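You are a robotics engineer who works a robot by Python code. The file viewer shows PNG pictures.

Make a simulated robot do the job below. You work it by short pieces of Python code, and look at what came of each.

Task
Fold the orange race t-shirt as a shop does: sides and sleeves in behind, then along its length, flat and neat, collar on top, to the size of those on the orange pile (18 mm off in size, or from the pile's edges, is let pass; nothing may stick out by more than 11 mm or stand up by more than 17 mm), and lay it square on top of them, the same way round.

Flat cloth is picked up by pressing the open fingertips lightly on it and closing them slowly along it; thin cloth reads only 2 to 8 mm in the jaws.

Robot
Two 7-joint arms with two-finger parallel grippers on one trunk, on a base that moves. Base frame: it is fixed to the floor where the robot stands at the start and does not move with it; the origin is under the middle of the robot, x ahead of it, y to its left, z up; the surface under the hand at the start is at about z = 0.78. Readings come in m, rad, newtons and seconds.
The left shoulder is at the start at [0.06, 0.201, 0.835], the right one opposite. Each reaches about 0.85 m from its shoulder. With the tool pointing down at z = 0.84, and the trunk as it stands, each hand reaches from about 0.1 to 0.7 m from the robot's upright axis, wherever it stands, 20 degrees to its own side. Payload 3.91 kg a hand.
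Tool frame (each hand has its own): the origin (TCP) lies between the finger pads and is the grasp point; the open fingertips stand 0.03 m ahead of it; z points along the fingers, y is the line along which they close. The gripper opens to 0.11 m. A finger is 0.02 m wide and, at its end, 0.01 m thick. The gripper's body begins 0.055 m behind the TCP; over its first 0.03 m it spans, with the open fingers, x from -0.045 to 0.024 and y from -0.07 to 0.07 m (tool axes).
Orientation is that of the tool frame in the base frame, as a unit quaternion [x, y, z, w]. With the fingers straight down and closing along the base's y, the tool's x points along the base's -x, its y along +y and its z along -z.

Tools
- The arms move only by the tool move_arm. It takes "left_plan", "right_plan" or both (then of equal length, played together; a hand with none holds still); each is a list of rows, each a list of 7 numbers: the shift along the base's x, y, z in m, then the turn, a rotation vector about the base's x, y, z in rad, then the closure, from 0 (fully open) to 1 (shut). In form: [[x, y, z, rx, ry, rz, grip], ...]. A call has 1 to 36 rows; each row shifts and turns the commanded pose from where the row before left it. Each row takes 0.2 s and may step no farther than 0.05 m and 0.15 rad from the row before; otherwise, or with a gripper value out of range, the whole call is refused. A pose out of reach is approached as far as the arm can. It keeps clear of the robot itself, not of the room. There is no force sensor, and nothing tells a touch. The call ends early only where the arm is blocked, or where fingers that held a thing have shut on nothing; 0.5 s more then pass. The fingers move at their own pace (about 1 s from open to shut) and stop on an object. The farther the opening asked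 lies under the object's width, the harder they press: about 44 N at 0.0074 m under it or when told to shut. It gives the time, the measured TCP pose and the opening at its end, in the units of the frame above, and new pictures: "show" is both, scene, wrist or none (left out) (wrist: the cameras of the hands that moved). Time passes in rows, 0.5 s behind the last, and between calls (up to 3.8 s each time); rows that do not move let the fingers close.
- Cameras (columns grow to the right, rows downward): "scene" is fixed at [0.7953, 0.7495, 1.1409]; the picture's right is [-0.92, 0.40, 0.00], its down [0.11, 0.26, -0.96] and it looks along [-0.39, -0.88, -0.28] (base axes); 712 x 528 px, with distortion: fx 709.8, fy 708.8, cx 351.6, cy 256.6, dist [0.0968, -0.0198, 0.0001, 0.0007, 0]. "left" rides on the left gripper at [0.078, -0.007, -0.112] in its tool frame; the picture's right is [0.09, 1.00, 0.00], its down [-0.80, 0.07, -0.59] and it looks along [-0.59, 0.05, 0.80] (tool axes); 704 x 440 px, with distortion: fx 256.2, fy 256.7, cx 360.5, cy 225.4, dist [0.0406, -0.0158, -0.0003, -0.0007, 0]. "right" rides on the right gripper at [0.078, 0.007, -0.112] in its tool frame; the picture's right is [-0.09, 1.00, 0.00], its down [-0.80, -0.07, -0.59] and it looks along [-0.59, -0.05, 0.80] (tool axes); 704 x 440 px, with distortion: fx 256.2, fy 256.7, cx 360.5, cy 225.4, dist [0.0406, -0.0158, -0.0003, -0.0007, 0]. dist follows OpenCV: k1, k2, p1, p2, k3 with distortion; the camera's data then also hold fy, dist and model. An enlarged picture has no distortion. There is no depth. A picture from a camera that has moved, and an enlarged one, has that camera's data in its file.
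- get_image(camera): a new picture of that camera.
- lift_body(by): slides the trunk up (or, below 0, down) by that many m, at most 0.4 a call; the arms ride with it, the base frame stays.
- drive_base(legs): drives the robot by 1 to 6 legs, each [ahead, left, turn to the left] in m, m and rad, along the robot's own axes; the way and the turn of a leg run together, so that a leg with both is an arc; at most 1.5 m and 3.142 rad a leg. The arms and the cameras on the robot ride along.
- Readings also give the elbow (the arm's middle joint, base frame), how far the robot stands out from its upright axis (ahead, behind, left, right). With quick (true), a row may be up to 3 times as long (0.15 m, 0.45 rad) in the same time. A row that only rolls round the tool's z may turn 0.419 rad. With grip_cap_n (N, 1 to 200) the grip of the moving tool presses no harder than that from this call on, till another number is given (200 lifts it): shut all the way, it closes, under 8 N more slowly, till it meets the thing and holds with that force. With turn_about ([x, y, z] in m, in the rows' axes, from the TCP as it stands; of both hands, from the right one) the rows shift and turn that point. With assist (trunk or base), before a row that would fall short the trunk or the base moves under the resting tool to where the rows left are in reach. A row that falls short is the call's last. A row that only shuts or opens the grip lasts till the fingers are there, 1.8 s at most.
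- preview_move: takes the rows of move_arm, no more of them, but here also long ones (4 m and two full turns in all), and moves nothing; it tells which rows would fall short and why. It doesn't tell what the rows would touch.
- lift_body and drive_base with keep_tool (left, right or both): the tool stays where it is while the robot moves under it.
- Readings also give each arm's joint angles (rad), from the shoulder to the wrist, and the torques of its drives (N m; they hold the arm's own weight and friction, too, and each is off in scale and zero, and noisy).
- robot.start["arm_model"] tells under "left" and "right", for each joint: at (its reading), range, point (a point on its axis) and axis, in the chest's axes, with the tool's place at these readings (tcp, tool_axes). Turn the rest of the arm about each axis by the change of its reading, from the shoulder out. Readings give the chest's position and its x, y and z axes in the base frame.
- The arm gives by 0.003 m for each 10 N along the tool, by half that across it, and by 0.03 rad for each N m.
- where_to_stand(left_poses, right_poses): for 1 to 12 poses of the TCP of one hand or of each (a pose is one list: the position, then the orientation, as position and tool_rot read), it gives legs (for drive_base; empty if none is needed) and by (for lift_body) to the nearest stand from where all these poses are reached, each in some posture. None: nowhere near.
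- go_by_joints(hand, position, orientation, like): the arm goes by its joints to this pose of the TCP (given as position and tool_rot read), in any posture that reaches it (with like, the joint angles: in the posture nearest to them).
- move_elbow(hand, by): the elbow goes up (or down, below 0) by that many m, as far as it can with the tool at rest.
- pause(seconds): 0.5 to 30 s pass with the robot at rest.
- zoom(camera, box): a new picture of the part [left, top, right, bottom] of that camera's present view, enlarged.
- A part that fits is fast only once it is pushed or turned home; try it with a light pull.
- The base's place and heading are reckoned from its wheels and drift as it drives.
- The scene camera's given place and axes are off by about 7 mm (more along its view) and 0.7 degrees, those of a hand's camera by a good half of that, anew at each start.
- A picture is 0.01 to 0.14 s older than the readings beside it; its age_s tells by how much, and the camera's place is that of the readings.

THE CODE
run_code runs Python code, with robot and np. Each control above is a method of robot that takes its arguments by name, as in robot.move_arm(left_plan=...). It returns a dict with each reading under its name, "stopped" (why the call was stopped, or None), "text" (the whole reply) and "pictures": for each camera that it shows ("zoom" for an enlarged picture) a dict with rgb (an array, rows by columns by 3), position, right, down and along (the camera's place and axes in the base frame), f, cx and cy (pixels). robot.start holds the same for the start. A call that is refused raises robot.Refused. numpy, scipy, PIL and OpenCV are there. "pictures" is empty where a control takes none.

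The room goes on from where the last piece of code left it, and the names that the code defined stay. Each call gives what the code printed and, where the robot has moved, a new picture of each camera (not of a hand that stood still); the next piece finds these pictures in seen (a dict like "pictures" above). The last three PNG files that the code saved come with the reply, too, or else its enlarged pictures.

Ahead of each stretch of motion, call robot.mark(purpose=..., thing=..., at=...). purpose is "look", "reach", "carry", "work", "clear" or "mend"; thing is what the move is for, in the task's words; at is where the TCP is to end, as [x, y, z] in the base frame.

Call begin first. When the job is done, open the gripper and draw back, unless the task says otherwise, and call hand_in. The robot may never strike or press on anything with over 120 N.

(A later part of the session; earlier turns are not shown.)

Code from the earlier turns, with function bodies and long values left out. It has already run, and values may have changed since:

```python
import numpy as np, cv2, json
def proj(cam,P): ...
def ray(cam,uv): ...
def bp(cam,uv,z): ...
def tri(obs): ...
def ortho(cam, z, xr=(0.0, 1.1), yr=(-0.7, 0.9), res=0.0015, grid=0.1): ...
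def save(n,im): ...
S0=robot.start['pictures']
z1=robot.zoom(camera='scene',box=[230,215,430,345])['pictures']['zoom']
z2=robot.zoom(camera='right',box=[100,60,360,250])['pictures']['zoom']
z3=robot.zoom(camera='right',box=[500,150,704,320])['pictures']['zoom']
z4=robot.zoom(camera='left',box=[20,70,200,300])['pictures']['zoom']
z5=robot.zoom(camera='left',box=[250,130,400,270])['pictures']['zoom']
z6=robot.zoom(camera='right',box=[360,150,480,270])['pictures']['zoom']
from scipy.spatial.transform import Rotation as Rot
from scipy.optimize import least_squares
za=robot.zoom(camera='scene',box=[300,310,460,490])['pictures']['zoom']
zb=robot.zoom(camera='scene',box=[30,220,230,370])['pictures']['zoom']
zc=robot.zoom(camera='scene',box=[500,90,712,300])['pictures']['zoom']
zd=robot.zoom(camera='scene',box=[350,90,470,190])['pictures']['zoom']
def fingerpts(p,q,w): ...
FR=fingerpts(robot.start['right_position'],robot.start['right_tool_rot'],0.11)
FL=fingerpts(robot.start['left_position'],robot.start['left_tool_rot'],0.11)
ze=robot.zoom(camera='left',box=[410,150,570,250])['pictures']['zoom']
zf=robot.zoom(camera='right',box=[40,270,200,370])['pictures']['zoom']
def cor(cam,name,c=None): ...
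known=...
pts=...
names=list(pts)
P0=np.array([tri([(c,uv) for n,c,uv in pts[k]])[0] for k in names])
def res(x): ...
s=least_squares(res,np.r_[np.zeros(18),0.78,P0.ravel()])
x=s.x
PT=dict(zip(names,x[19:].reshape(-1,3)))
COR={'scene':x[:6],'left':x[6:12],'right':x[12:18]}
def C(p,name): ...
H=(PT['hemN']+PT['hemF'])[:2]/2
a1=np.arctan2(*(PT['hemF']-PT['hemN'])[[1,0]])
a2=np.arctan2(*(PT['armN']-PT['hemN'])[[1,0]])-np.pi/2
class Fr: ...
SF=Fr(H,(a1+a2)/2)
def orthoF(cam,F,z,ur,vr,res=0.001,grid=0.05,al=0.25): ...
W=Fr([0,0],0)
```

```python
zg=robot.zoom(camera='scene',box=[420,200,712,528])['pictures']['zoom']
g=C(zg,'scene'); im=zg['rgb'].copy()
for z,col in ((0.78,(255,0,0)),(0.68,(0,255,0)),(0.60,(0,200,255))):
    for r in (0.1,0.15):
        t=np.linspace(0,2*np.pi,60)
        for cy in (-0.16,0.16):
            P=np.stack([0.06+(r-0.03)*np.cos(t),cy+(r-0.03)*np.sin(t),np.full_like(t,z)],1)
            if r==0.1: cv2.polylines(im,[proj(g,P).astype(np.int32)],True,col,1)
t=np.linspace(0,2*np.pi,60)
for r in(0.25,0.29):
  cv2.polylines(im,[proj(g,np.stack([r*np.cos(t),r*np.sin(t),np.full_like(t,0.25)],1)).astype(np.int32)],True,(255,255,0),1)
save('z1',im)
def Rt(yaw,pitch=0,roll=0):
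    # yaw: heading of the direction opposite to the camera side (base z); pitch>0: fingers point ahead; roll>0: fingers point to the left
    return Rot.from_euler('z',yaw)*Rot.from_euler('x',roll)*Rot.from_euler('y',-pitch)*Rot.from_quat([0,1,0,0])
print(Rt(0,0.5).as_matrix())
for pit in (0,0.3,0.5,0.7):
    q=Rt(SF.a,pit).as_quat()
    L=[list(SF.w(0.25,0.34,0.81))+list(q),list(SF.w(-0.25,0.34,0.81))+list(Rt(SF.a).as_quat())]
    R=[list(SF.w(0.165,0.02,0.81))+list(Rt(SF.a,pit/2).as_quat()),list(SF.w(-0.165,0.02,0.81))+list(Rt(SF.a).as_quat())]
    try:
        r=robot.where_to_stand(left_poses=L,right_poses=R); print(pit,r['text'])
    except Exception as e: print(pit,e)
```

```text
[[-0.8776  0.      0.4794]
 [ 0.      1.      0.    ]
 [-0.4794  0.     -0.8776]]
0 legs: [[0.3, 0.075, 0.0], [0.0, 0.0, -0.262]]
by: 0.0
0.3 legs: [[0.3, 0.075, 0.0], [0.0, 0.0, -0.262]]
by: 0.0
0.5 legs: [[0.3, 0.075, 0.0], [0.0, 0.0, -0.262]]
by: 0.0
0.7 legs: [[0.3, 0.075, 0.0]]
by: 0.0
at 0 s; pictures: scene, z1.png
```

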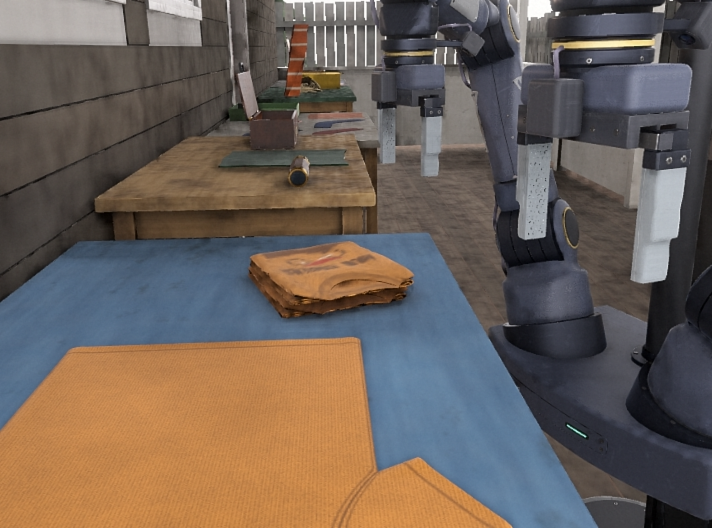

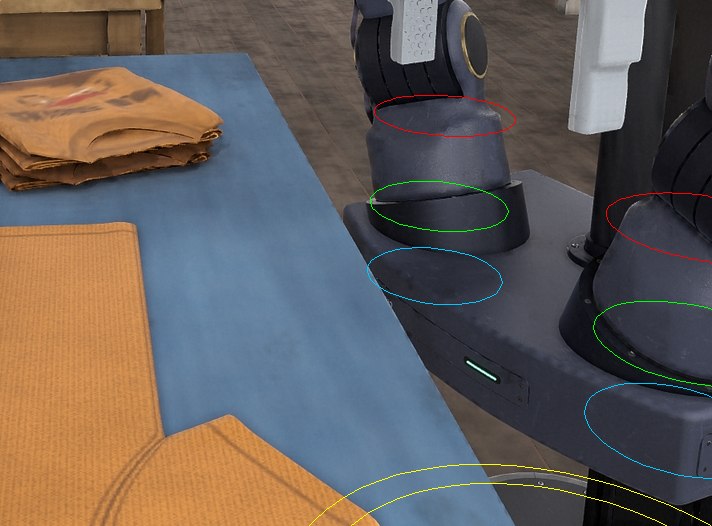

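```python
def bpy(cam,uv,y):
    r=ray(cam,uv); t=(y-cam['position'][1])/r[:,1]; return cam['position']+r*t[:,None]
print('led, top edge, bottom edge, pole base',bpy(g,[(483,370),(485,335),(480,412),(600,255),(590,480)],0.0))
zp=bpy(g,[(485,335)],0)[0,2]
print(bp(g,[(345,212),(400,275),(560,370),(680,402),(530,171),(595,195)],zp))
AM=robot.start['arm_model']
def fk(h,q,full=False):
    m=AM[h]; R=np.eye(3); t=np.zeros(3); pts=[]
    for i in range(7):
        p=np.array(m['point'][i]); a=np.array(m['axis'][i]); a/=np.linalg.norm(a)
        pts.append(R@p+t)
        Ri=Rot.from_rotvec(a*(q[i]-m['at'][i])).as_matrix()
        t=R@(p-Ri@p)+t; R=R@Ri
    P=R@np.array(m['tcp'])+t; T=R@np.array(m['tool_axes']).T
    return (P,T,np.array(pts)) if full else (P,T)
def ik(h,P,T,q0,w=1e-3):
    rg=np.array(AM[h]['range'])
    def f(q):
        p,t=fk(h,q); return np.r_[p-P,0.3*Rot.from_matrix(t@T.T).as_rotvec(),w*(q-q0)]
    s=least_squares(f,np.clip(q0,rg[:,0]+.03,rg[:,1]-.03),bounds=(rg[:,0]+.02,rg[:,1]-.02))
    return s.x,np.linalg.norm(s.fun[:6])
def tochest(P,R,base,zc):
    Rz=Rot.from_euler('z',-base[2]); return Rz.apply(np.asarray(P)-[base[0],base[1],zc]),(Rz*R).as_matrix()
for zc in (0.834,0.9,0.96):
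  for pit in (0,0.3,0.5,0.7,0.9):
    best=None
    for d in np.arange(0.6,0.95,0.01):
        P,T=tochest([d,0.17,0.78+0.03*np.cos(pit)],Rt(0,pit),(0,0,0),zc)
        q,e=ik('left',P,T,np.array(AM['left']['at']))
        if e<0.001 and q[3]>0.3: best=(d,q)
    print(zc,pit,best)
```

```text
led, top edge, bottom edge, pole base [[ 0.1244  0.      0.5846]
 [ 0.1253  0.      0.6211]
 [ 0.124   0.      0.54  ]
 [-0.0052  0.      0.6765]
 [-0.0247  0.      0.4232]]
[[ 0.0777 -0.3053  0.6211]
 [ 0.1204 -0.1379  0.6211]
 [ 0.1078  0.0769  0.6211]
 [ 0.0553  0.157   0.6211]
 [-0.2103 -0.3216  0.6211]
 [-0.2229 -0.2238  0.6211]]
0.834 0 (np.float64(0.67), array([-0.1504,  1.1365, -0.0179,  0.3833, -0.331 ,  1.6694,  0.1177]))
0.834 0.3 (np.float64(0.7300000000000001), array([-0.1465,  1.1261, -0.0237,  0.4355, -0.363 ,  1.33  ,  0.1286]))
0.834 0.5 (np.float64(0.7800000000000001), array([-0.1334,  1.2139, -0.0302,  0.3153, -0.3729,  1.1566,  0.1114]))
0.834 0.7 (np.float64(0.8200000000000002), array([-0.1195,  1.2569, -0.0413,  0.3083, -0.388 ,  0.9183,  0.1239]))
0.834 0.9 (np.float64(0.8500000000000002), array([-0.109 ,  1.2699, -0.0757,  0.384 , -0.414 ,  0.6298,  0.1763]))
0.9 0 (np.float64(0.6900000000000001), array([-0.1098,  1.2727, -0.0172,  0.3083, -0.331 ,  1.5985,  0.1016]))
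0.9 0.3 (np.float64(0.7500000000000001), array([-0.1058,  1.2666, -0.0245,  0.3524, -0.3576,  1.2622,  0.1132]))
0.9 0.5 (np.float64(0.7900000000000001), array([-0.0973,  1.29  , -0.0336,  0.3599, -0.3758,  1.0306,  0.1249]))
0.9 0.7 (np.float64(0.8300000000000002), array([-0.0833,  1.358 , -0.0466,  0.3004, -0.3872,  0.818 ,  0.1301]))
0.9 0.9 (np.float64(0.8600000000000002), array([-0.0708,  1.4005, -0.0818,  0.3152, -0.4058,  0.5589,  0.1724]))
0.96 0 (np.float64(0.6900000000000001), array([-0.0791,  1.2971, -0.0195,  0.4398, -0.3325,  1.4404,  0.1233]))
0.96 0.3 (np.float64(0.7500000000000001), array([-0.0759,  1.3035, -0.0297,  0.4591, -0.3648,  1.1163,  0.1369]))
0.96 0.5 (np.float64(0.7900000000000001), array([-0.0684,  1.3393, -0.0433,  0.4412, -0.3844,  0.8969,  0.1497]))
0.96 0.7 (np.float64(0.8300000000000002), array([-0.0548,  1.4212, -0.0607,  0.3523, -0.3948,  0.6991,  0.1549]))
0.96 0.9 (np.float64(0.8600000000000002), array([-0.0415,  1.4925, -0.102 ,  0.307 , -0.4059,  0.4691,  0.1914]))
at 0 s; pictures: none, as the robot has not moved
```

```python
zh=robot.zoom(camera='scene',box=[470,270,712,470])['pictures']['zoom']
zi=robot.zoom(camera='left',box=[250,0,560,190])['pictures']['zoom']
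zj=robot.zoom(camera='right',box=[320,0,640,130])['pictures']['zoom']
def br(im,g=0.6): return (255*(im/255.)**g).astype(np.uint8)
h=C(zh,'scene'); im=br(zh['rgb'])
t=np.linspace(0,2*np.pi,60)
for z,col in ((0.66,(255,0,0)),(0.64,(0,255,0))):
    for cy in (-0.137,0.137):
        cv2.polylines(im,[proj(h,np.stack([0.06+0.078*np.cos(t),cy+0.083*np.sin(t),np.full_like(t,z)],1)).astype(np.int32)],True,col,1)
save('z1',im);save('z2',br(zi['rgb']));save('z3',br(zj['rgb']))
```

```text
at 0 s; pictures: z1.png, z2.png, z3.png
```

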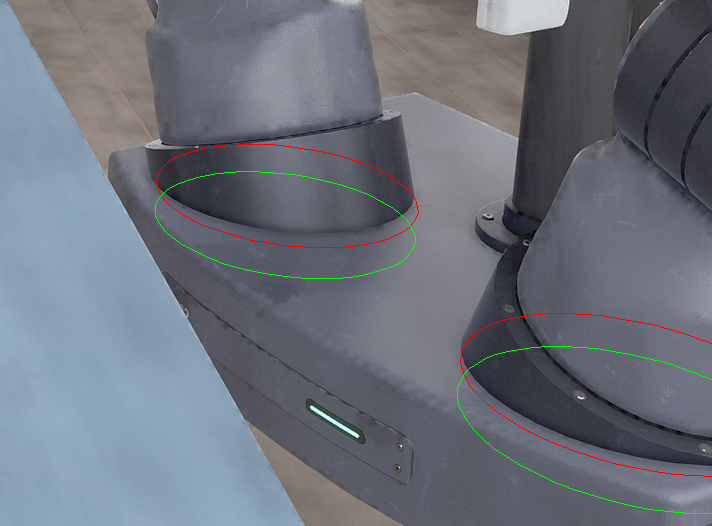

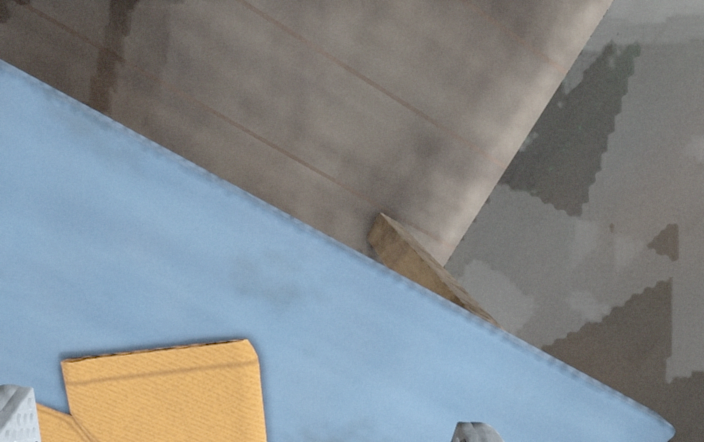

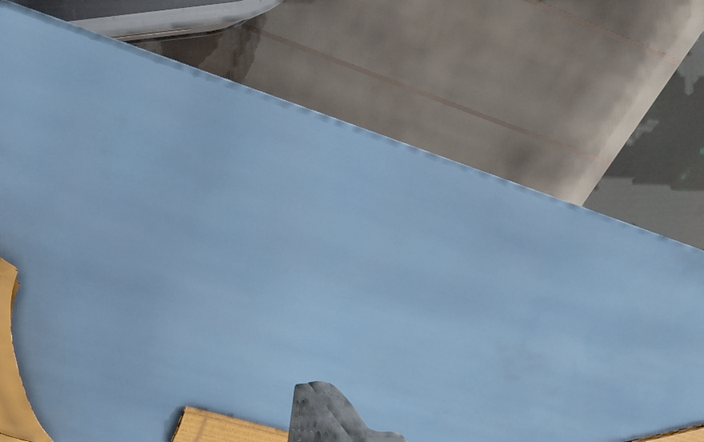

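```python
print('plate top edge',bp(h,[(110,160),(140,205),(185,265),(260,318),(340,370),(430,425),(520,470),(620,515)],0.662))
print('leg foot',SF.l(bp(C(zi,'left'),[(381,212),(368,238)],0.0)))
r=ray(C(zi,'left'),[(497,325)])[0]; c=C(zi,'left')['position']; foot=bp(C(zi,'left'),[(381,212)],0.0)[0]
t=np.dot(foot[:2]-c[:2],r[:2])/np.dot(r[:2],r[:2]); print('leg visible up to',SF.l(c+t*r))
print('edge',SF.l(bp(C(zi,'left'),[(0,62),(370,258),(672,430)],0.78)),SF.l(bp(C(zj,'right'),[(0,2),(350,124),(700,250)],0.78)))
for z in (0.2,0.25,0.3): print('base',bp(C(zj,'right'),[(110,36),(200,31),(262,10)],z), bp(g,[(495,481),(545,477),(585,484)],z))
print('robot in SF',SF.l([0,0,0]))
```

```text
plate top edge [[ 0.1324 -0.2257  0.662 ]
 [ 0.1562 -0.1554  0.662 ]
 [ 0.1814 -0.0721  0.662 ]
 [ 0.1835  0.0002  0.662 ]
 [ 0.1823  0.0647  0.662 ]
 [ 0.1789  0.1266  0.662 ]
 [ 0.1694  0.1755  0.662 ]
 [ 0.1568  0.2221  0.662 ]]
leg foot [[-0.3225  0.6026  0.    ]
 [-0.2772  0.6047  0.    ]]
leg visible up to [-0.33    0.6045  0.596 ]
edge [[-0.3516  0.2131  0.78  ]
 [-0.3531  0.4201  0.78  ]
 [-0.3483  0.662   0.78  ]] [[-0.346  -0.1523  0.78  ]
 [-0.348   0.0259  0.78  ]
 [-0.3488  0.2492  0.78  ]]
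base [[ 0.2404 -0.0345  0.2   ]
 [ 0.2453  0.0776  0.2   ]
 [ 0.2319  0.1529  0.2   ]] [[-0.1623 -0.2845  0.2   ]
 [-0.229  -0.2644  0.2   ]
 [-0.2662 -0.2309  0.2   ]]
base [[ 0.2433 -0.0364  0.25  ]
 [ 0.2478  0.0696  0.25  ]
 [ 0.2352  0.1408  0.25  ]] [[-0.1116 -0.2293  0.25  ]
 [-0.1747 -0.2103  0.25  ]
 [-0.21   -0.1785  0.25  ]]
base [[ 0.2461 -0.0384  0.3   ]
 [ 0.2504  0.0616  0.3   ]
 [ 0.2385  0.1288  0.3   ]] [[-0.0609 -0.174   0.3   ]
 [-0.1205 -0.1561  0.3   ]
 [-0.1537 -0.1261  0.3   ]]
robot in SF [-0.6239 -0.1432  0.    ]
at 0 s; pictures: none, as the robot has not moved
```

```python
def leg_to(cur,tgt):
    th=tgt[2]-cur[2]; d=Rot.from_euler('z',-cur[2]).apply([tgt[0]-cur[0],tgt[1]-cur[1],0])[:2]
    if abs(th)<1e-4: return [float(d[0]),float(d[1]),0.0]
    V=np.array([[np.sin(th),-(1-np.cos(th))],[1-np.cos(th),np.sin(th)]])/th
    a=np.linalg.solve(V,d); return [float(a[0]),float(a[1]),float(th)]
tg=SF.w(-0.555,0.2,0); leg=leg_to(robot.start['robot x, y, heading'],[tg[0],tg[1],SF.a]); print(tg,leg)
robot.mark(purpose='reach',thing='orange race t-shirt',at=[float(a) for a in SF.w(-0.10,0.565,1.025)])
r=robot.drive_base(legs=[leg]); print(r['text']); last=r
print(SF.l([*r['robot x, y, heading'][:2],0]))
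```

```text
[0.1853 0.297  0.    ] [0.1312584586586866, 0.3241129178403066, -0.35977378984911357]
time_s: 2.3
left_position: [0.7398, 0.488, 1.0256]
left_tool_rot: [0.174, 0.985, 0.0, -0.001]
left_width: 0.11
left_joint angles: [0.019, 0.293, -0.035, 0.935, -0.356, 1.876, -0.168]
left_joint torques: [-2.9, -9.98, 1.8, -6.0, 0.04, -0.16, 0.08]
left_elbow: [0.446, 0.542, 1.138]
right_position: [0.5099, 0.1007, 1.0177]
right_tool_rot: [0.175, 0.985, 0.0, -0.001]
right_width: 0.11
right_joint angles: [-0.579, 0.251, 0.131, 1.335, -0.302, 1.782, 0.681]
right_joint torques: [-3.88, -6.0, 2.18, -6.3, -0.02, 0.02, 0.01]
right_elbow: [0.22, 0.002, 1.158]
trunk travel left (down, up): [-0.279, 0.311]
robot x, y, heading: [0.1945, 0.2983, -0.346]
stands out: [0.5, 0.29, 0.43, 0.35]
chest position: [0.1912, 0.3004, 0.8344]
chest axes: [[0.9397, -0.342, -0.0014], [0.342, 0.9397, -0.0001], [0.0013, -0.0004, 1.0]]
[-0.5469  0.2044  0.    ]
at 2 s; pictures: scene, right, left
```

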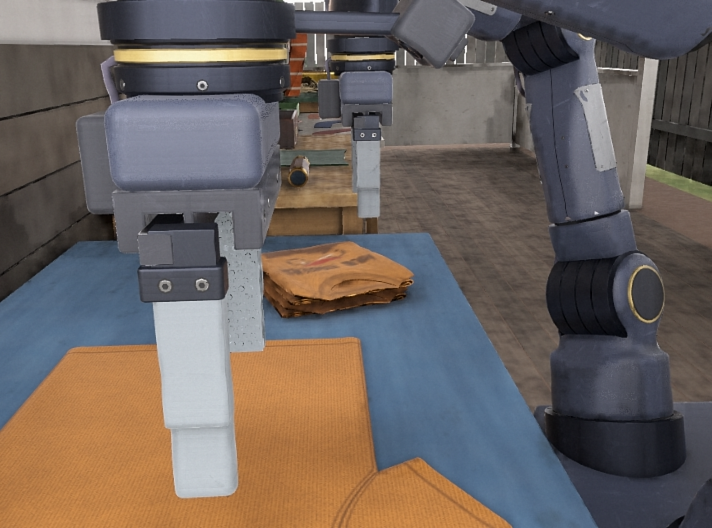

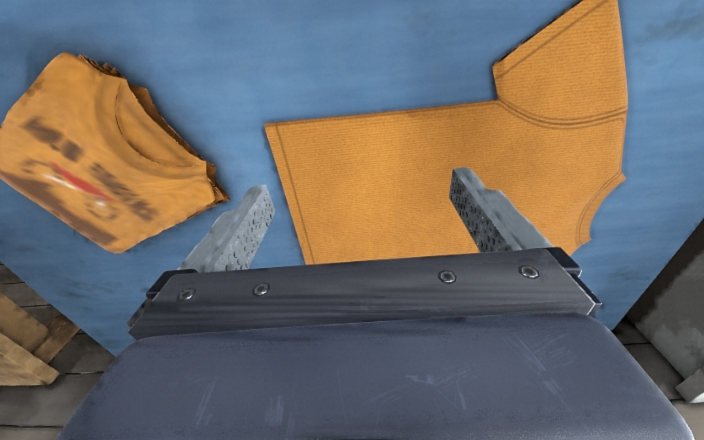

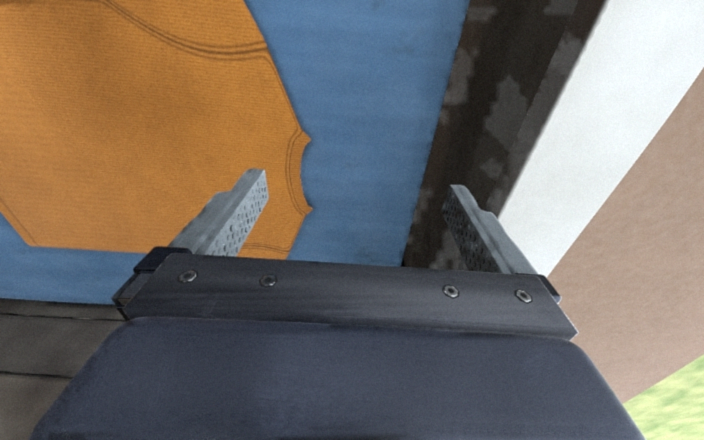

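```python
S1=dict(seen)
save('z1',orthoF(C(S1['right'],'right'),SF,0.784,(-0.36,0.2),(-0.4,0.6),res=0.001))
save('z2',orthoF(C(S1['left'],'left'),SF,0.784,(-0.25,0.35),(-0.2,0.7),res=0.001))
y1=robot.zoom(camera='scene',box=[120,270,330,510])['pictures']['zoom']
save('z3',y1['rgb'])
FL1=fingerpts(last['left_position'],last['left_tool_rot'],0.11); FR1=fingerpts(last['right_position'],last['right_tool_rot'],0.11)
print(proj(C(y1,'scene'),FL1)); print(proj(C(S1['scene'],'scene'),FR1))
```

```text
[[349.2731 196.6806]
 [438.8726 193.3852]
 [354.846  178.457 ]
 [442.0646 175.2866]
 [259.3919 490.5978]
 [387.4403 485.0016]
 [247.2574 530.2782]
 [380.5038 524.3305]]
[[351.4105 194.3255]
 [369.5447 193.8138]
 [351.0258 192.5547]
 [368.9415 192.0508]
 [356.3609 217.0991]
 [377.3071 216.4849]
 [356.8884 219.5249]
 [378.1344 218.8996]]
at 2 s; pictures: z1.png, z2.png, z3.png
```

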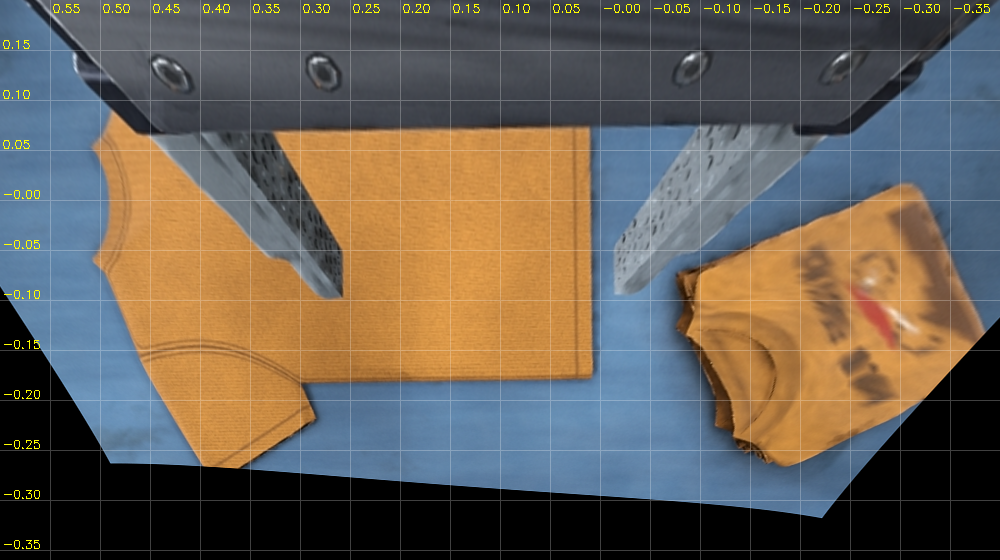

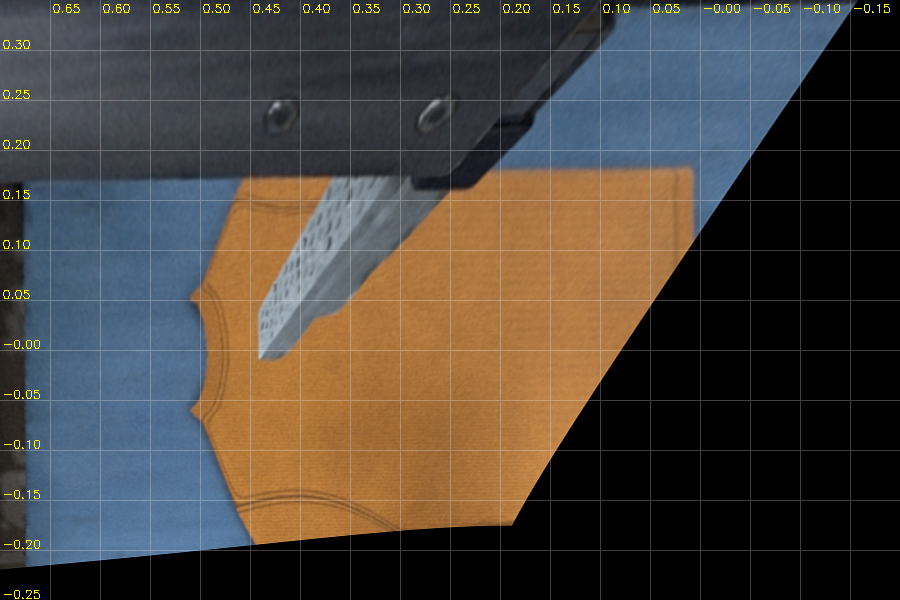

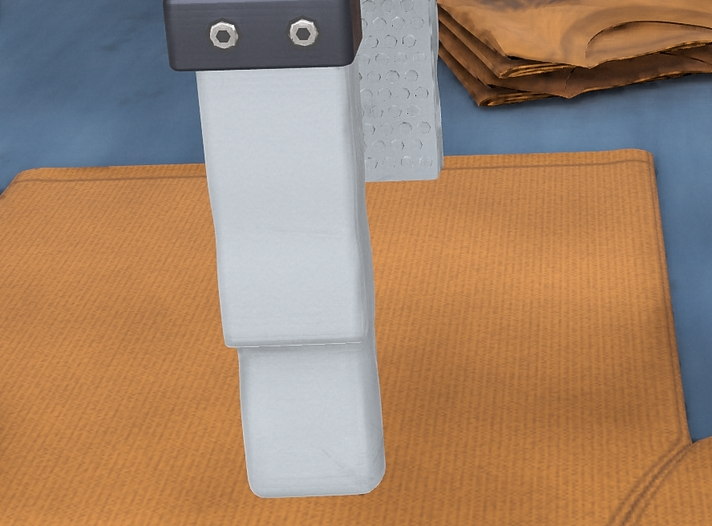

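```python
y2=robot.zoom(camera='right',box=[470,20,680,260])['pictures']['zoom']
y3=robot.zoom(camera='right',box=[60,40,320,200])['pictures']['zoom']
y4=robot.zoom(camera='left',box=[0,20,380,260])['pictures']['zoom']
save('z1',y2['rgb']);save('z2',y3['rgb']);save('z3',y4['rgb'])
```

```text
at 2 s; pictures: z1.png, z2.png, z3.png
```

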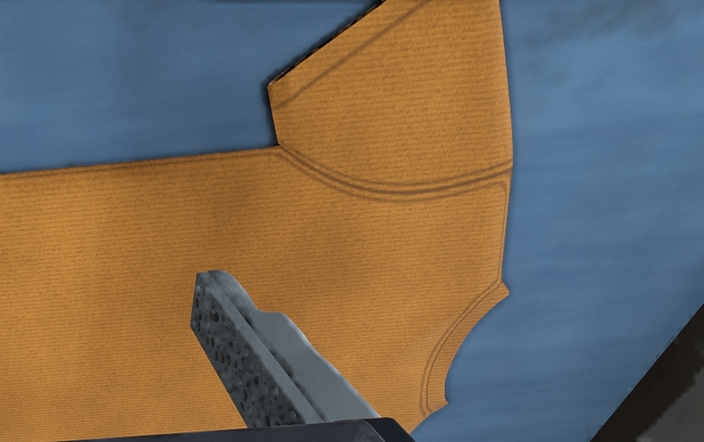

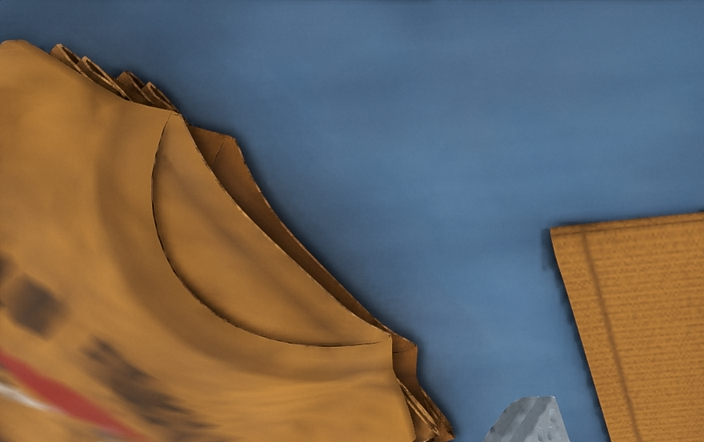

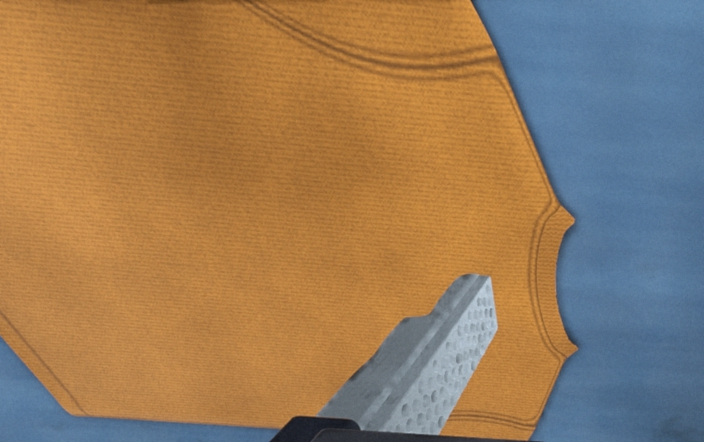

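```python
def o2w(P,D):  # odometry -> world
    return Rot.from_euler('z',D[2]).apply(np.asarray(P,float)-PIV)+PIV+np.array([D[0],D[1],0])
def w2o(P,D):
    return Rot.from_euler('z',-D[2]).apply(np.asarray(P,float)-PIV-np.array([D[0],D[1],0]))+PIV
PIV=np.array([0.63,0.15,0.0])
def camw(cam,name,D,c=None):
    o=cor(cam,name,c)
    if name!='scene':
        Rz=Rot.from_euler('z',D[2]); o['position']=o2w(o['position'],D)
        for k in('right','down','along'): o[k]=Rz.apply(o[k])
    return o
obs={k:[(n,c,uv,0) for n,c,uv in v] for k,v in pts.items()}
obs['hemN'].append(('right',y3,(552,229),1))
obs['armN'].append(('right',y2,(279,145),1))
obs['slIn'].append(('right',y2,(269,84),1))
obs['shN']+=[('right',y2,(512,165),1),('left',y4,(495,53),1)]
obs['hemF'].append(('left',y4,(71,415),1))
obs['colN']=[('right',y2,(509,294),1),('left',y4,(576,221),1),('right',z3,(399,369),0)]
obs['colF']=[('right',y2,(448,404),1),('left',y4,(578,349),1)]
obs['pCN'].append(('right',y3,(179,112),1))
obs['pCF'].append(('right',y3,(391,335),1))
kn=[(n,c,p,uv,0) for n,c,p,uv in known]+[('scene',y1,FL1[1],(440,179),1)]
def BA(obs,kn,nD=2):
    names=list(obs); P0=np.array([tri([(camw(c,n,np.zeros(3)),uv) for n,c,uv,e in obs[k]])[0] for k in names])
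    def res(x):
        Cc={'scene':x[:6],'left':x[6:12],'right':x[12:18]}; zt=x[18]; Ds=np.vstack([np.zeros(3),x[19:19+3*(nD-1)].reshape(-1,3)]); P=x[19+3*(nD-1):].reshape(-1,3); r=[]
        r+=list(Cc['scene']/np.array([.012]*3+[.007,.007,.012]))
        for n in('left','right'): r+=list(Cc[n]/np.array([.007]*3+[.004]*3))
        for n,c,p,uv,e in kn:
            p=o2w(p,Ds[e]); cc=camw(c,n,Ds[e],Cc[n]); d=np.linalg.norm(p-cc['position']); r+=list((proj(cc,p)-uv)/c['f']*d/0.0008)
        for k,p in zip(names,P):
            for n,c,uv,e in obs[k]:
                cc=camw(c,n,Ds[e],Cc[n]); d=np.linalg.norm(p-cc['position']); r+=list((proj(cc,p)-uv)/c['f']*d/(0.001 if k[0]!='p' or k[1]=='C' else 0.004))
            if k[:3]=='tab': r.append((p[2]-zt)/0.001)
            elif k[0]!='p': r.append((p[2]-zt-0.004)/0.001)
        return np.array(r)
    s=least_squares(res,np.r_[COR['scene'],COR['left'],COR['right'],0.78,np.zeros(3*(nD-1)),P0.ravel()],loss='soft_l1')
    x=s.x
    return s,{'scene':x[:6],'left':x[6:12],'right':x[12:18]},x[18],np.vstack([np.zeros(3),x[19:19+3*(nD-1)].reshape(-1,3)]),dict(zip(names,x[19+3*(nD-1):].reshape(-1,3)))
s,COR,zt,Ds,PT=BA(obs,kn); D=Ds[1]
print(s.cost,COR,zt,Ds); print(np.round(s.fun,1))
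for k in PT: print(k,PT[k],SF.l(PT[k]))
```

```text
16.53336338044999 {'scene': array([-0.0015, -0.0229,  0.0107,  0.004 ,  0.0004, -0.007 ]), 'left': array([-0.0024, -0.0032, -0.0011,  0.0021, -0.0003,  0.0022]), 'right': array([0.0082, 0.0067, 0.004 , 0.0004, 0.0014, 0.0021])} 0.7791204846150828 [[ 0.      0.      0.    ]
 [-0.0042 -0.0069 -0.0079]]
[-0.1 -1.9  0.9  0.6  0.1 -0.6 -0.3 -0.5 -0.2  0.5 -0.1  0.6  1.2  1.
  0.6  0.1  0.3  0.5  0.   0.   0.6 -0.2 -0.8 -0.5 -0.1 -0.3  1.7  0.4
  1.2 -0.5 -1.  -0.1  0.1  0.4 -0.4  0.3  0.1 -0.2  0.5  0.6  0.1 -0.3
 -1.4  0.3 -1.2  0.1  0.7  0.1  0.8 -0.6 -0.  -0.2  0.1 -0.2  0.1  0.8
 -0.2  1.  -0.5 -0.3  0.5 -0.   0.1 -0.6  0.2  0.6 -0.5  0.6 -0.1 -0.5
  0.4 -2.1  0.1  0.5 -1.4  0.6 -0.4 -0.3  1.2  0.1 -0.1 -0.   0.   0.1
 -0.2  0.   0.1 -0.8  0.4  0.9 -0.2 -0.1 -0.3 -0.4  0.7  0.6  0.   0.4
 -0.2 -0.2 -0.   0.   0.   0.1  0.1 -0.1  0.2  0.2  0.1 -0.   0.   0.
  0.   0.5 -0.3 -0.8  0.2 -0.3  0.   0.4 -0.7 -0.4 -0.1 -0.2  0.3 -0.1
  0.2  0.2  0.1  0.  -0.1 -0.1 -0.1  0.2 -0.1 -0.5  0.6  0.2 -0.1 -0.6
 -0.   0.   0.  -0.  -0. ]
hemN [ 0.4653 -0.0197  0.7837] [-0.1815  0.0021  0.7837]
armN [0.5654 0.2551 0.7826] [-0.1845  0.2946  0.7826]
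slIn [0.526  0.2533 0.7843] [-0.2208  0.279   0.7843]
slOut [0.5038 0.3671 0.7832] [-0.2816  0.3777  0.7832]
shN [0.6475 0.3963 0.7829] [-0.1574  0.4557  0.7829]
hemF [ 0.8036 -0.1503  0.7829] [ 0.1811 -0.001   0.7829]
tabFR [ 0.7705 -0.7182  0.7792] [ 0.3501 -0.5442  0.7792]
pBN [ 0.3395 -0.3451  0.8178] [-0.1846 -0.3467  0.8178]
pSN [ 0.3224 -0.1445  0.813 ] [-0.2713 -0.165   0.813 ]
pCN [ 0.3643 -0.1129  0.8097] [-0.2432 -0.1206  0.8097]
pCF [ 0.4699 -0.1078  0.8083] [-0.1462 -0.0787  0.8083]
pSF [ 0.5155 -0.1301  0.8152] [-0.0956 -0.0835  0.8152]
pBF [ 0.5232 -0.3369  0.817 ] [-0.0156 -0.2743  0.817 ]
colN [0.7577 0.4049 0.7826] [-0.0572  0.5025  0.7826]
colF [0.8637 0.3647 0.7831] [0.0561 0.5022 0.7831]
at 2 s; pictures: none, as the robot has not moved
```

```python
y5=robot.zoom(camera='scene',box=[510,340,712,528])['pictures']['zoom']
h=C(zh,'scene'); h1=C(y5,'scene')
B1=last['chest position']; a1_=np.arctan2(last['chest axes'][1][0],last['chest axes'][0][0]); print(last['chest axes'],a1_)
def ch2w(P): return o2w(Rot.from_euler('z',-0.349).apply(P)+np.array([B1[0],B1[1],0]),D)
im=br(y5['rgb'])
for z,col in ((0.65,(255,0,0)),(0.662,(0,255,0)),(0.675,(0,200,255))):
    for uv in ([(110,160),(112,153),(125,149),(145,147)],[(380,98),(415,93),(470,115),(515,135)],[(158,195),(190,212),(240,226),(300,232),(360,229),(400,216),(414,200)]):
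        P=bp(h,uv,z); cv2.polylines(im,[proj(h1,ch2w(P)).astype(np.int32)],False,col,1)
save('z1',im)
```

```text
[[0.9397, -0.342, -0.0014], [0.342, 0.9397, -0.0001], [0.0013, -0.0004, 1.0]] 0.34904439802547943
at 2 s; pictures: z1.png
```

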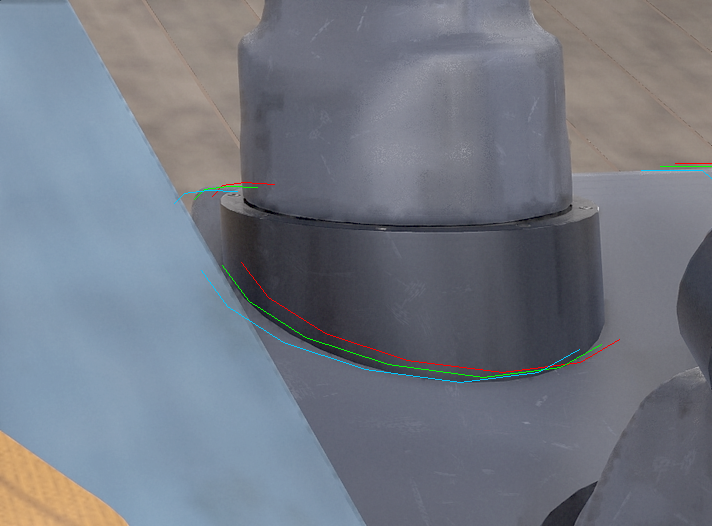

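```python
from scipy.spatial.transform import Slerp
def ori(yaw,tu=0,tv=0,F=None):
    F=F or SF
    d=F.u*tu+F.v*tv   # fingers lean toward d by |d| rad
    return Rot.from_rotvec(np.cross([0,0,-1.],d))*Rt(F.a+yaw)
def G(w): return float(np.clip(1-w/0.11,0,1))
def tip2tcp(T,R): return np.asarray(T)-R.apply([0,0,0.03])
def pose(u,v,z,R,w,F=None): return ((F or SF).w(u,v,z),R,w)   # tip point (world), orientation, opening
def meas(r,h):
    R=Rot.from_euler('z',D[2])*Rot.from_quat(r[h+'_tool_rot']); P=o2w(r[h+'_position'],D)
    return (P+R.apply([0,0,0.03]),R,r[h+'_width'])
CMD={h:meas(last,h) for h in('left','right')}
def rows(start,seq):
    out=[]; Rd=Rot.from_euler('z',-D[2]); p0=w2o(tip2tcp(start[0],start[1]),D); R0=Rd*start[1]
    for T,R,w in seq:
        p=w2o(tip2tcp(T,R),D); R=Rd*R
        out.append([float(a) for a in np.r_[p-p0,(R*R0.inv()).as_rotvec(),G(w)]]); p0,R0=p,R
    return out
def ease(n,k=0.6):
    t=np.arange(1,n+1)/n; return (1-k)*t+k*(3*t*t-2*t**3)
def bez(P,t):
    P=[np.asarray(p,float) for p in P]
    while len(P)>1: P=[a*(1-t)+b*t for a,b in zip(P[:-1],P[1:])]
    return P[0]
def seg(a,b,n,via=(),k=0.6):
    sl=Slerp([0,1],Rot.concatenate([a[1],b[1]]))
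    return [(bez([a[0],*via,b[0]],t),sl(min(t,1)),a[2]+(b[2]-a[2])*t) for t in ease(n,k)]
def report(r):
    for h in('left','right'):
        T,R,w=meas(r,h); print(h,'tip',SF.l(T),'err',np.round(SF.l(T)-SF.l(CMD[h][0]),4),'rot err %.3f'%(R*CMD[h][1].inv()).magnitude(),'w',w,'q',r[h+'_joint angles'],'tau',r[h+'_joint torques'])
    print('stopped',r['stopped'],'chest',r['chest position'],'t',r['time_s'])
def go(L=None,R=None,preview=False,**kw):
    global last
    a={}
    if L: a['left_plan']=rows(CMD['left'],L)
    if R: a['right_plan']=rows(CMD['right'],R)
    for k,v in a.items():
        v=np.array(v); print(k,len(v),'max step %.3f %.3f'%(np.linalg.norm(v[:,:3],axis=1).max(),np.linalg.norm(v[:,3:6],axis=1).max()))
    if preview:
        r=robot.preview_move(**a); print(r['text']); return r
    r=robot.move_arm(**a,**kw); last=r
    if L: CMD['left']=L[-1]
    if R: CMD['right']=R[-1]
    report(r)
    if r['stopped']: print(r['text'])
    return r
hp=np.pi/2
L0=pose(-0.252,0.372,0.815,ori(-hp),0.034); R0=pose(-0.162,0.017,0.815,ori(hp),0.032)
La=seg(CMD['left'],L0,15,via=[SF.w(-0.252,0.372,0.90)]); Ra=seg(CMD['right'],R0,15,via=[SF.w(-0.162,0.017,0.90)])
go(La,Ra,preview=True)
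go([L0,pose(-0.24,0.372,0.785,ori(-hp),0.0),pose(-0.1,0.372,0.91,ori(-hp,-0.12),0),pose(0.036,0.372,0.80,ori(-hp,-0.25),0)],
   [R0,pose(-0.15,0.017,0.785,ori(hp),0.0),pose(-0.1,0.017,0.83,ori(hp,-0.25),0),pose(-0.053,0.017,0.80,ori(hp,-0.5),0)],preview=True)
```

```text
left_plan 15 max step 0.032 0.136
right_plan 15 max step 0.019 0.136
every row is in reach
left_plan 4 max step 0.305 1.573
right_plan 4 max step 0.204 1.571
every row is in reach
at 2 s; pictures: scene
```

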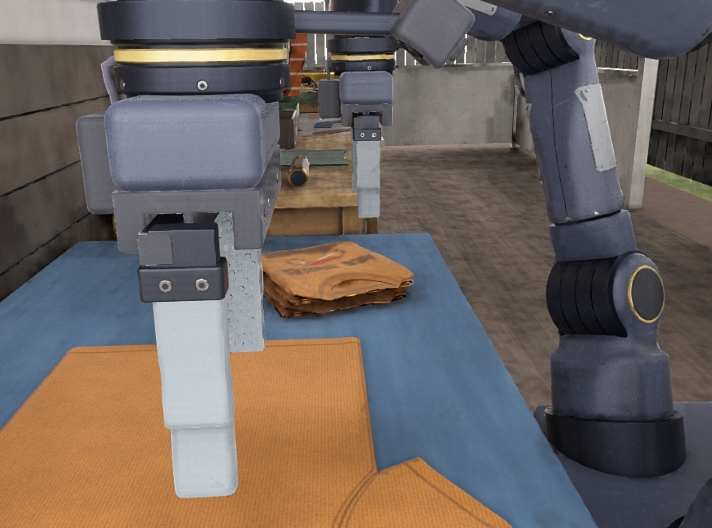

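```python
def mark(p,thing,ps): robot.mark(purpose=p,thing=thing,at=[float(a) for a in w2o(tip2tcp(ps[0],ps[1]),D)])
L0=pose(-0.252,0.372,0.797,ori(-hp),0.034); R0=pose(-0.162,0.017,0.797,ori(hp),0.032)
La=seg(CMD['left'],L0,15,via=[SF.w(-0.252,0.372,0.90)]); Ra=seg(CMD['right'],R0,15,via=[SF.w(-0.162,0.017,0.90)])
mark('reach','near sleeve and hem corner of the orange race t-shirt',L0)
r=go(La,Ra)
```

```text
left_plan 15 max step 0.032 0.136
right_plan 15 max step 0.019 0.136
left tip [-0.2529  0.3723  0.7971] err [-0.0009  0.0003  0.0001] rot err 0.002 w 0.0335 q [-0.215, -0.021, 0.168, 2.14, -0.349, 1.182, -1.033] tau [-1.51, -4.22, 2.09, -5.49, -0.03, -0.04, 0.09]
right tip [-0.1628  0.0175  0.797 ] err [-0.0008  0.0005  0.    ] rot err 0.003 w 0.032 q [-0.164, 0.201, 0.096, 1.876, -0.386, 1.189, -1.14] tau [-3.5, -7.79, 2.4, -5.7, 0.04, 0.08, -0.03]
stopped None chest [0.1909, 0.3003, 0.8344] t 7.1
at 7 s; pictures: scene, right, left
```

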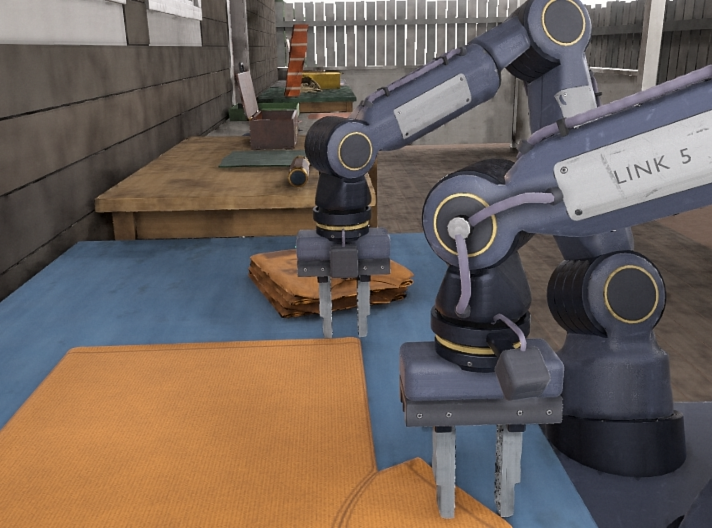

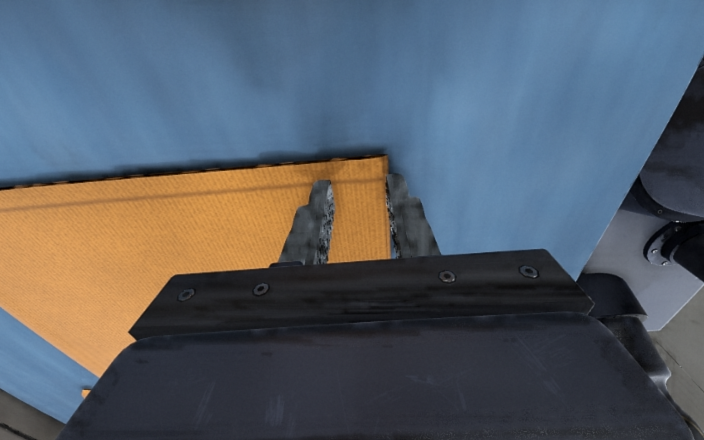

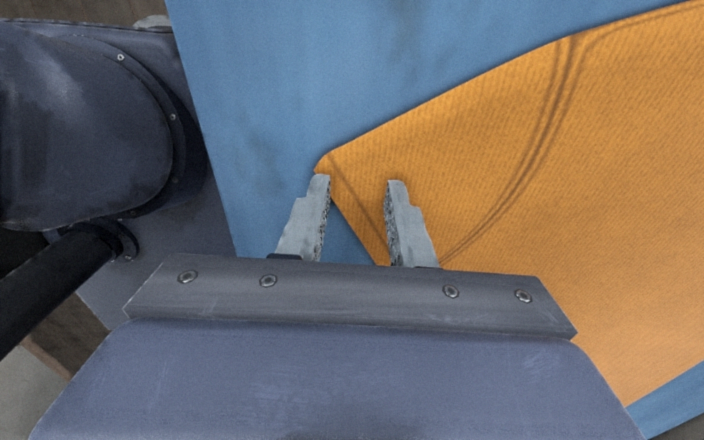

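```python
S2=dict(seen)
def Z(name,box):
    return camw(robot.zoom(camera=name,box=box)['pictures']['zoom'],name,D)
def foot(im,cam,ps,col=(0,255,0)):
    T,R,w=ps
    for s in(-1,1):
        P=[T+R.apply([x,s*y,0]) for x,y in((-.01,w/2),(.01,w/2),(.01,w/2+.01),(-.01,w/2+.01))]
        cv2.polylines(im,[np.round(proj(cam,np.array(P))).astype(np.int32)],True,col,1)
out=[]
for i,hn in enumerate(('left','right')):
    c=Z(hn,[260,130,460,260]); im=c['rgb'].copy(); T,R,w=meas(last,hn)
    foot(im,c,(T,R,w),(255,0,0)); foot(im,c,(np.r_[T[:2],0.783],R,w)); save('z%d'%(i+1),im); out.append(c)
x1,x2=out
c=Z('scene',[300,300,400,375]); im=c['rgb'].copy(); T,R,w=meas(last,'right'); foot(im,c,(T,R,w),(255,0,0)); foot(im,c,(np.r_[T[:2],0.783],R,w)); save('z3',im); x3=c
```

```text
at 7 s; pictures: z1.png, z2.png, z3.png
```

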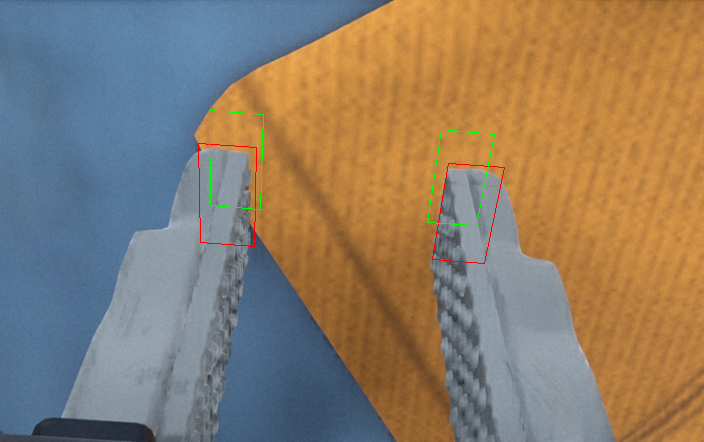

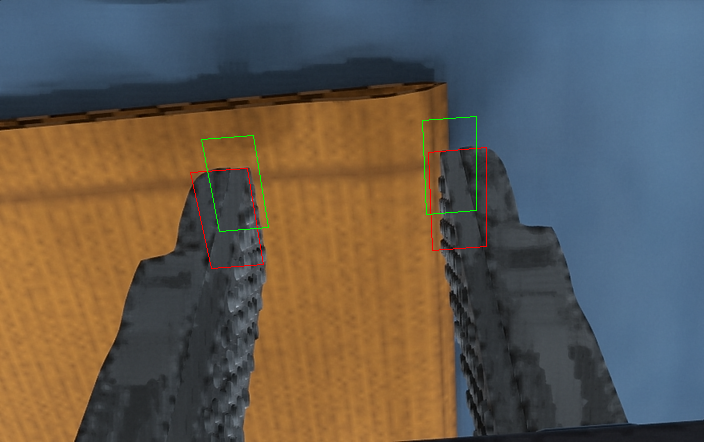

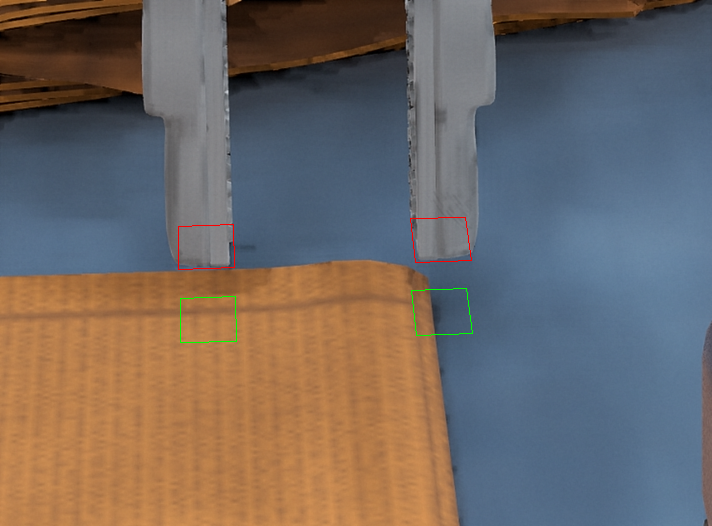

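```python
L1=pose(-0.250,0.374,0.7795,ori(-hp),0.034); R1=pose(-0.158,0.016,0.7795,ori(hp),0.032)
mark('reach','near sleeve and hem corner of the orange race t-shirt',L1)
r=go(seg(CMD['left'],L1,4,k=1),seg(CMD['right'],R1,4,k=1))
def look(box=[260,130,460,260],third=None):
    o=[]
    for i,hn in enumerate(('left','right')):
        c=Z(hn,box); save('z%d'%(i+1),c['rgb']); o.append(c)
    if third: c=Z('scene',third); save('z3',c['rgb']); o.append(c)
    return o
x1,x2,x3=look(third=[300,300,400,375])
```

```text
left_plan 4 max step 0.006 0.000
right_plan 4 max step 0.006 0.000
left tip [-0.2507  0.3736  0.7825] err [-0.0007 -0.0004  0.003 ] rot err 0.004 w 0.0335 q [-0.202, 0.005, 0.154, 2.166, -0.365, 1.124, -1.033] tau [-0.44, -2.77, 1.11, -3.7, -0.33, -0.2, 0.05]
right tip [-0.1592  0.0162  0.7824] err [-0.0012  0.0002  0.0029] rot err 0.002 w 0.0319 q [-0.152, 0.229, 0.087, 1.892, -0.398, 1.14, -1.14] tau [-3.23, -5.65, 1.82, -3.51, 0.06, -0.24, 0.0]
stopped None chest [0.1904, 0.3005, 0.8348] t 8.2
at 8 s; pictures: scene, right, left, z1.png, z2.png, z3.png
```

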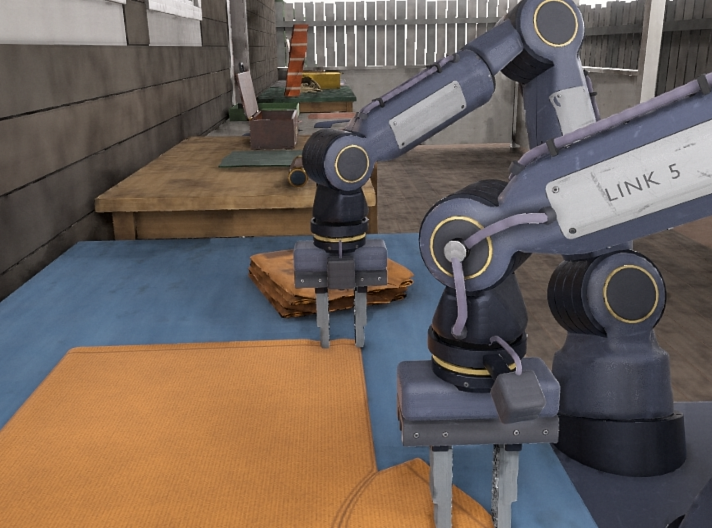

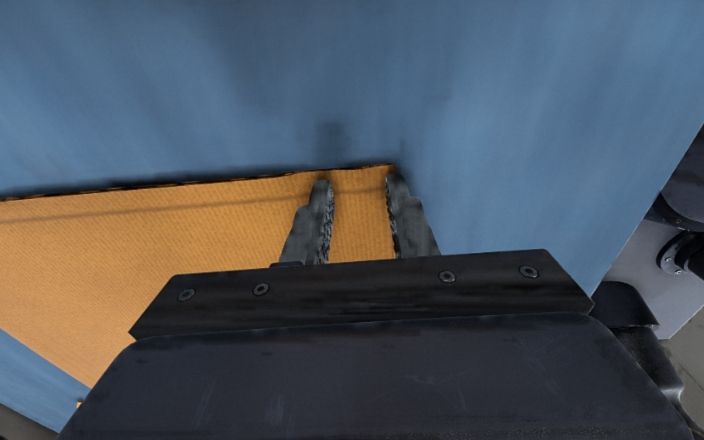

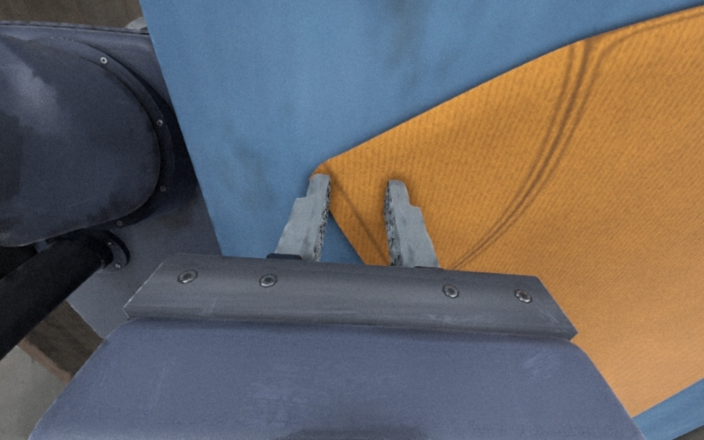

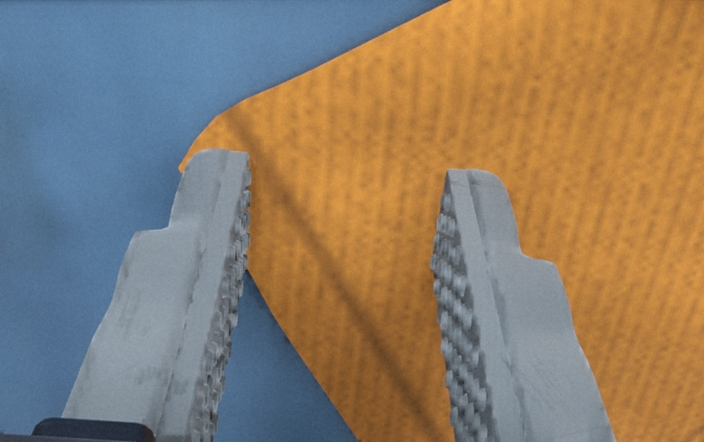

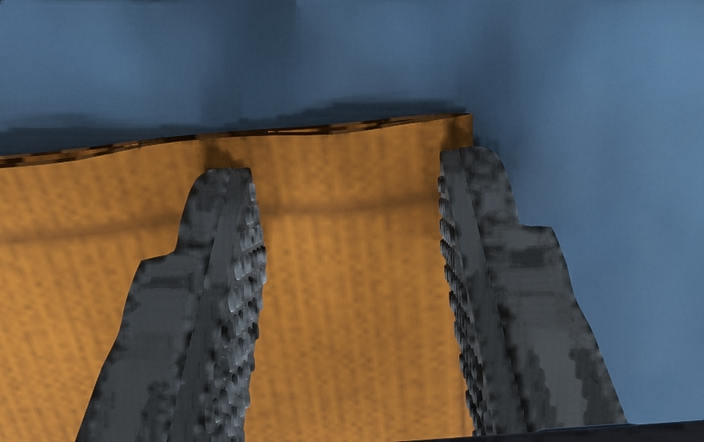

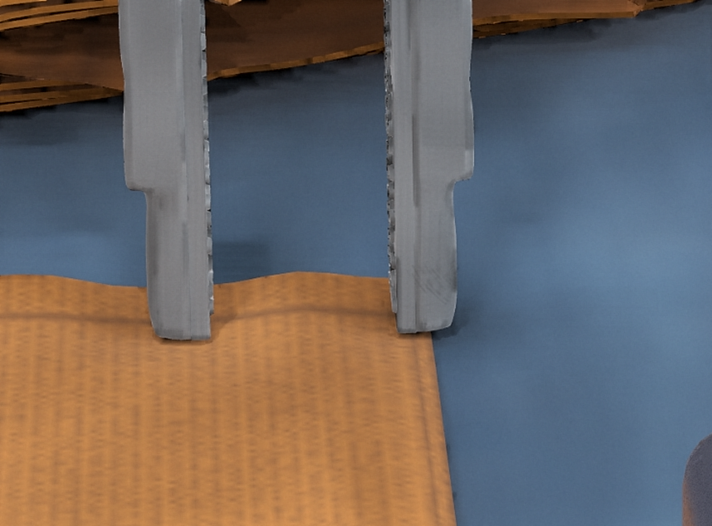

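```python
def pinch(ps,dirv,n=7,wend=0.006,frac=1.0,dz=0.0):
    T,R,w=ps; dirv=np.asarray(dirv,float); out=[]; sh=(w-wend)/2*frac
    for i in range(1,n+3):
        ww=w+(wend-w)*i/n if i<=n else 0.0
        t=np.clip((i-1)/n,0,1)
        out.append((T+dirv*sh*t+np.array([0,0,dz*min(1,i/2)]),R,ww))
    out.append(out[-1]); return out
Lp=pinch(CMD['left'],SF.u,dz=0.0007); Rp=pinch(CMD['right'],SF.u,dz=0.0007)
mark('work','pinch the near side of the orange race t-shirt',Lp[-1])
r=go(Lp,Rp)
x1,x2,x3=look(third=[300,300,400,375])
```

```text
left_plan 10 max step 0.002 0.000
right_plan 10 max step 0.002 0.000
left tip [-0.2372  0.3736  0.7826] err [-0.0012 -0.0004  0.0024] rot err 0.007 w 0.0026 q [-0.194, 0.044, 0.147, 2.124, -0.368, 1.126, -1.051] tau [-1.12, -3.32, 1.64, -4.39, -0.22, -0.48, 0.08]
right tip [-0.1465  0.0157  0.7826] err [-0.0015 -0.0003  0.0024] rot err 0.002 w 0.0044 q [-0.148, 0.258, 0.086, 1.85, -0.401, 1.148, -1.148] tau [-2.87, -6.8, 1.76, -4.74, -0.15, -0.3, -0.02]
stopped None chest [0.1905, 0.3005, 0.8345] t 10.9
at 11 s; pictures: scene, right, left, z1.png, z2.png, z3.png
```

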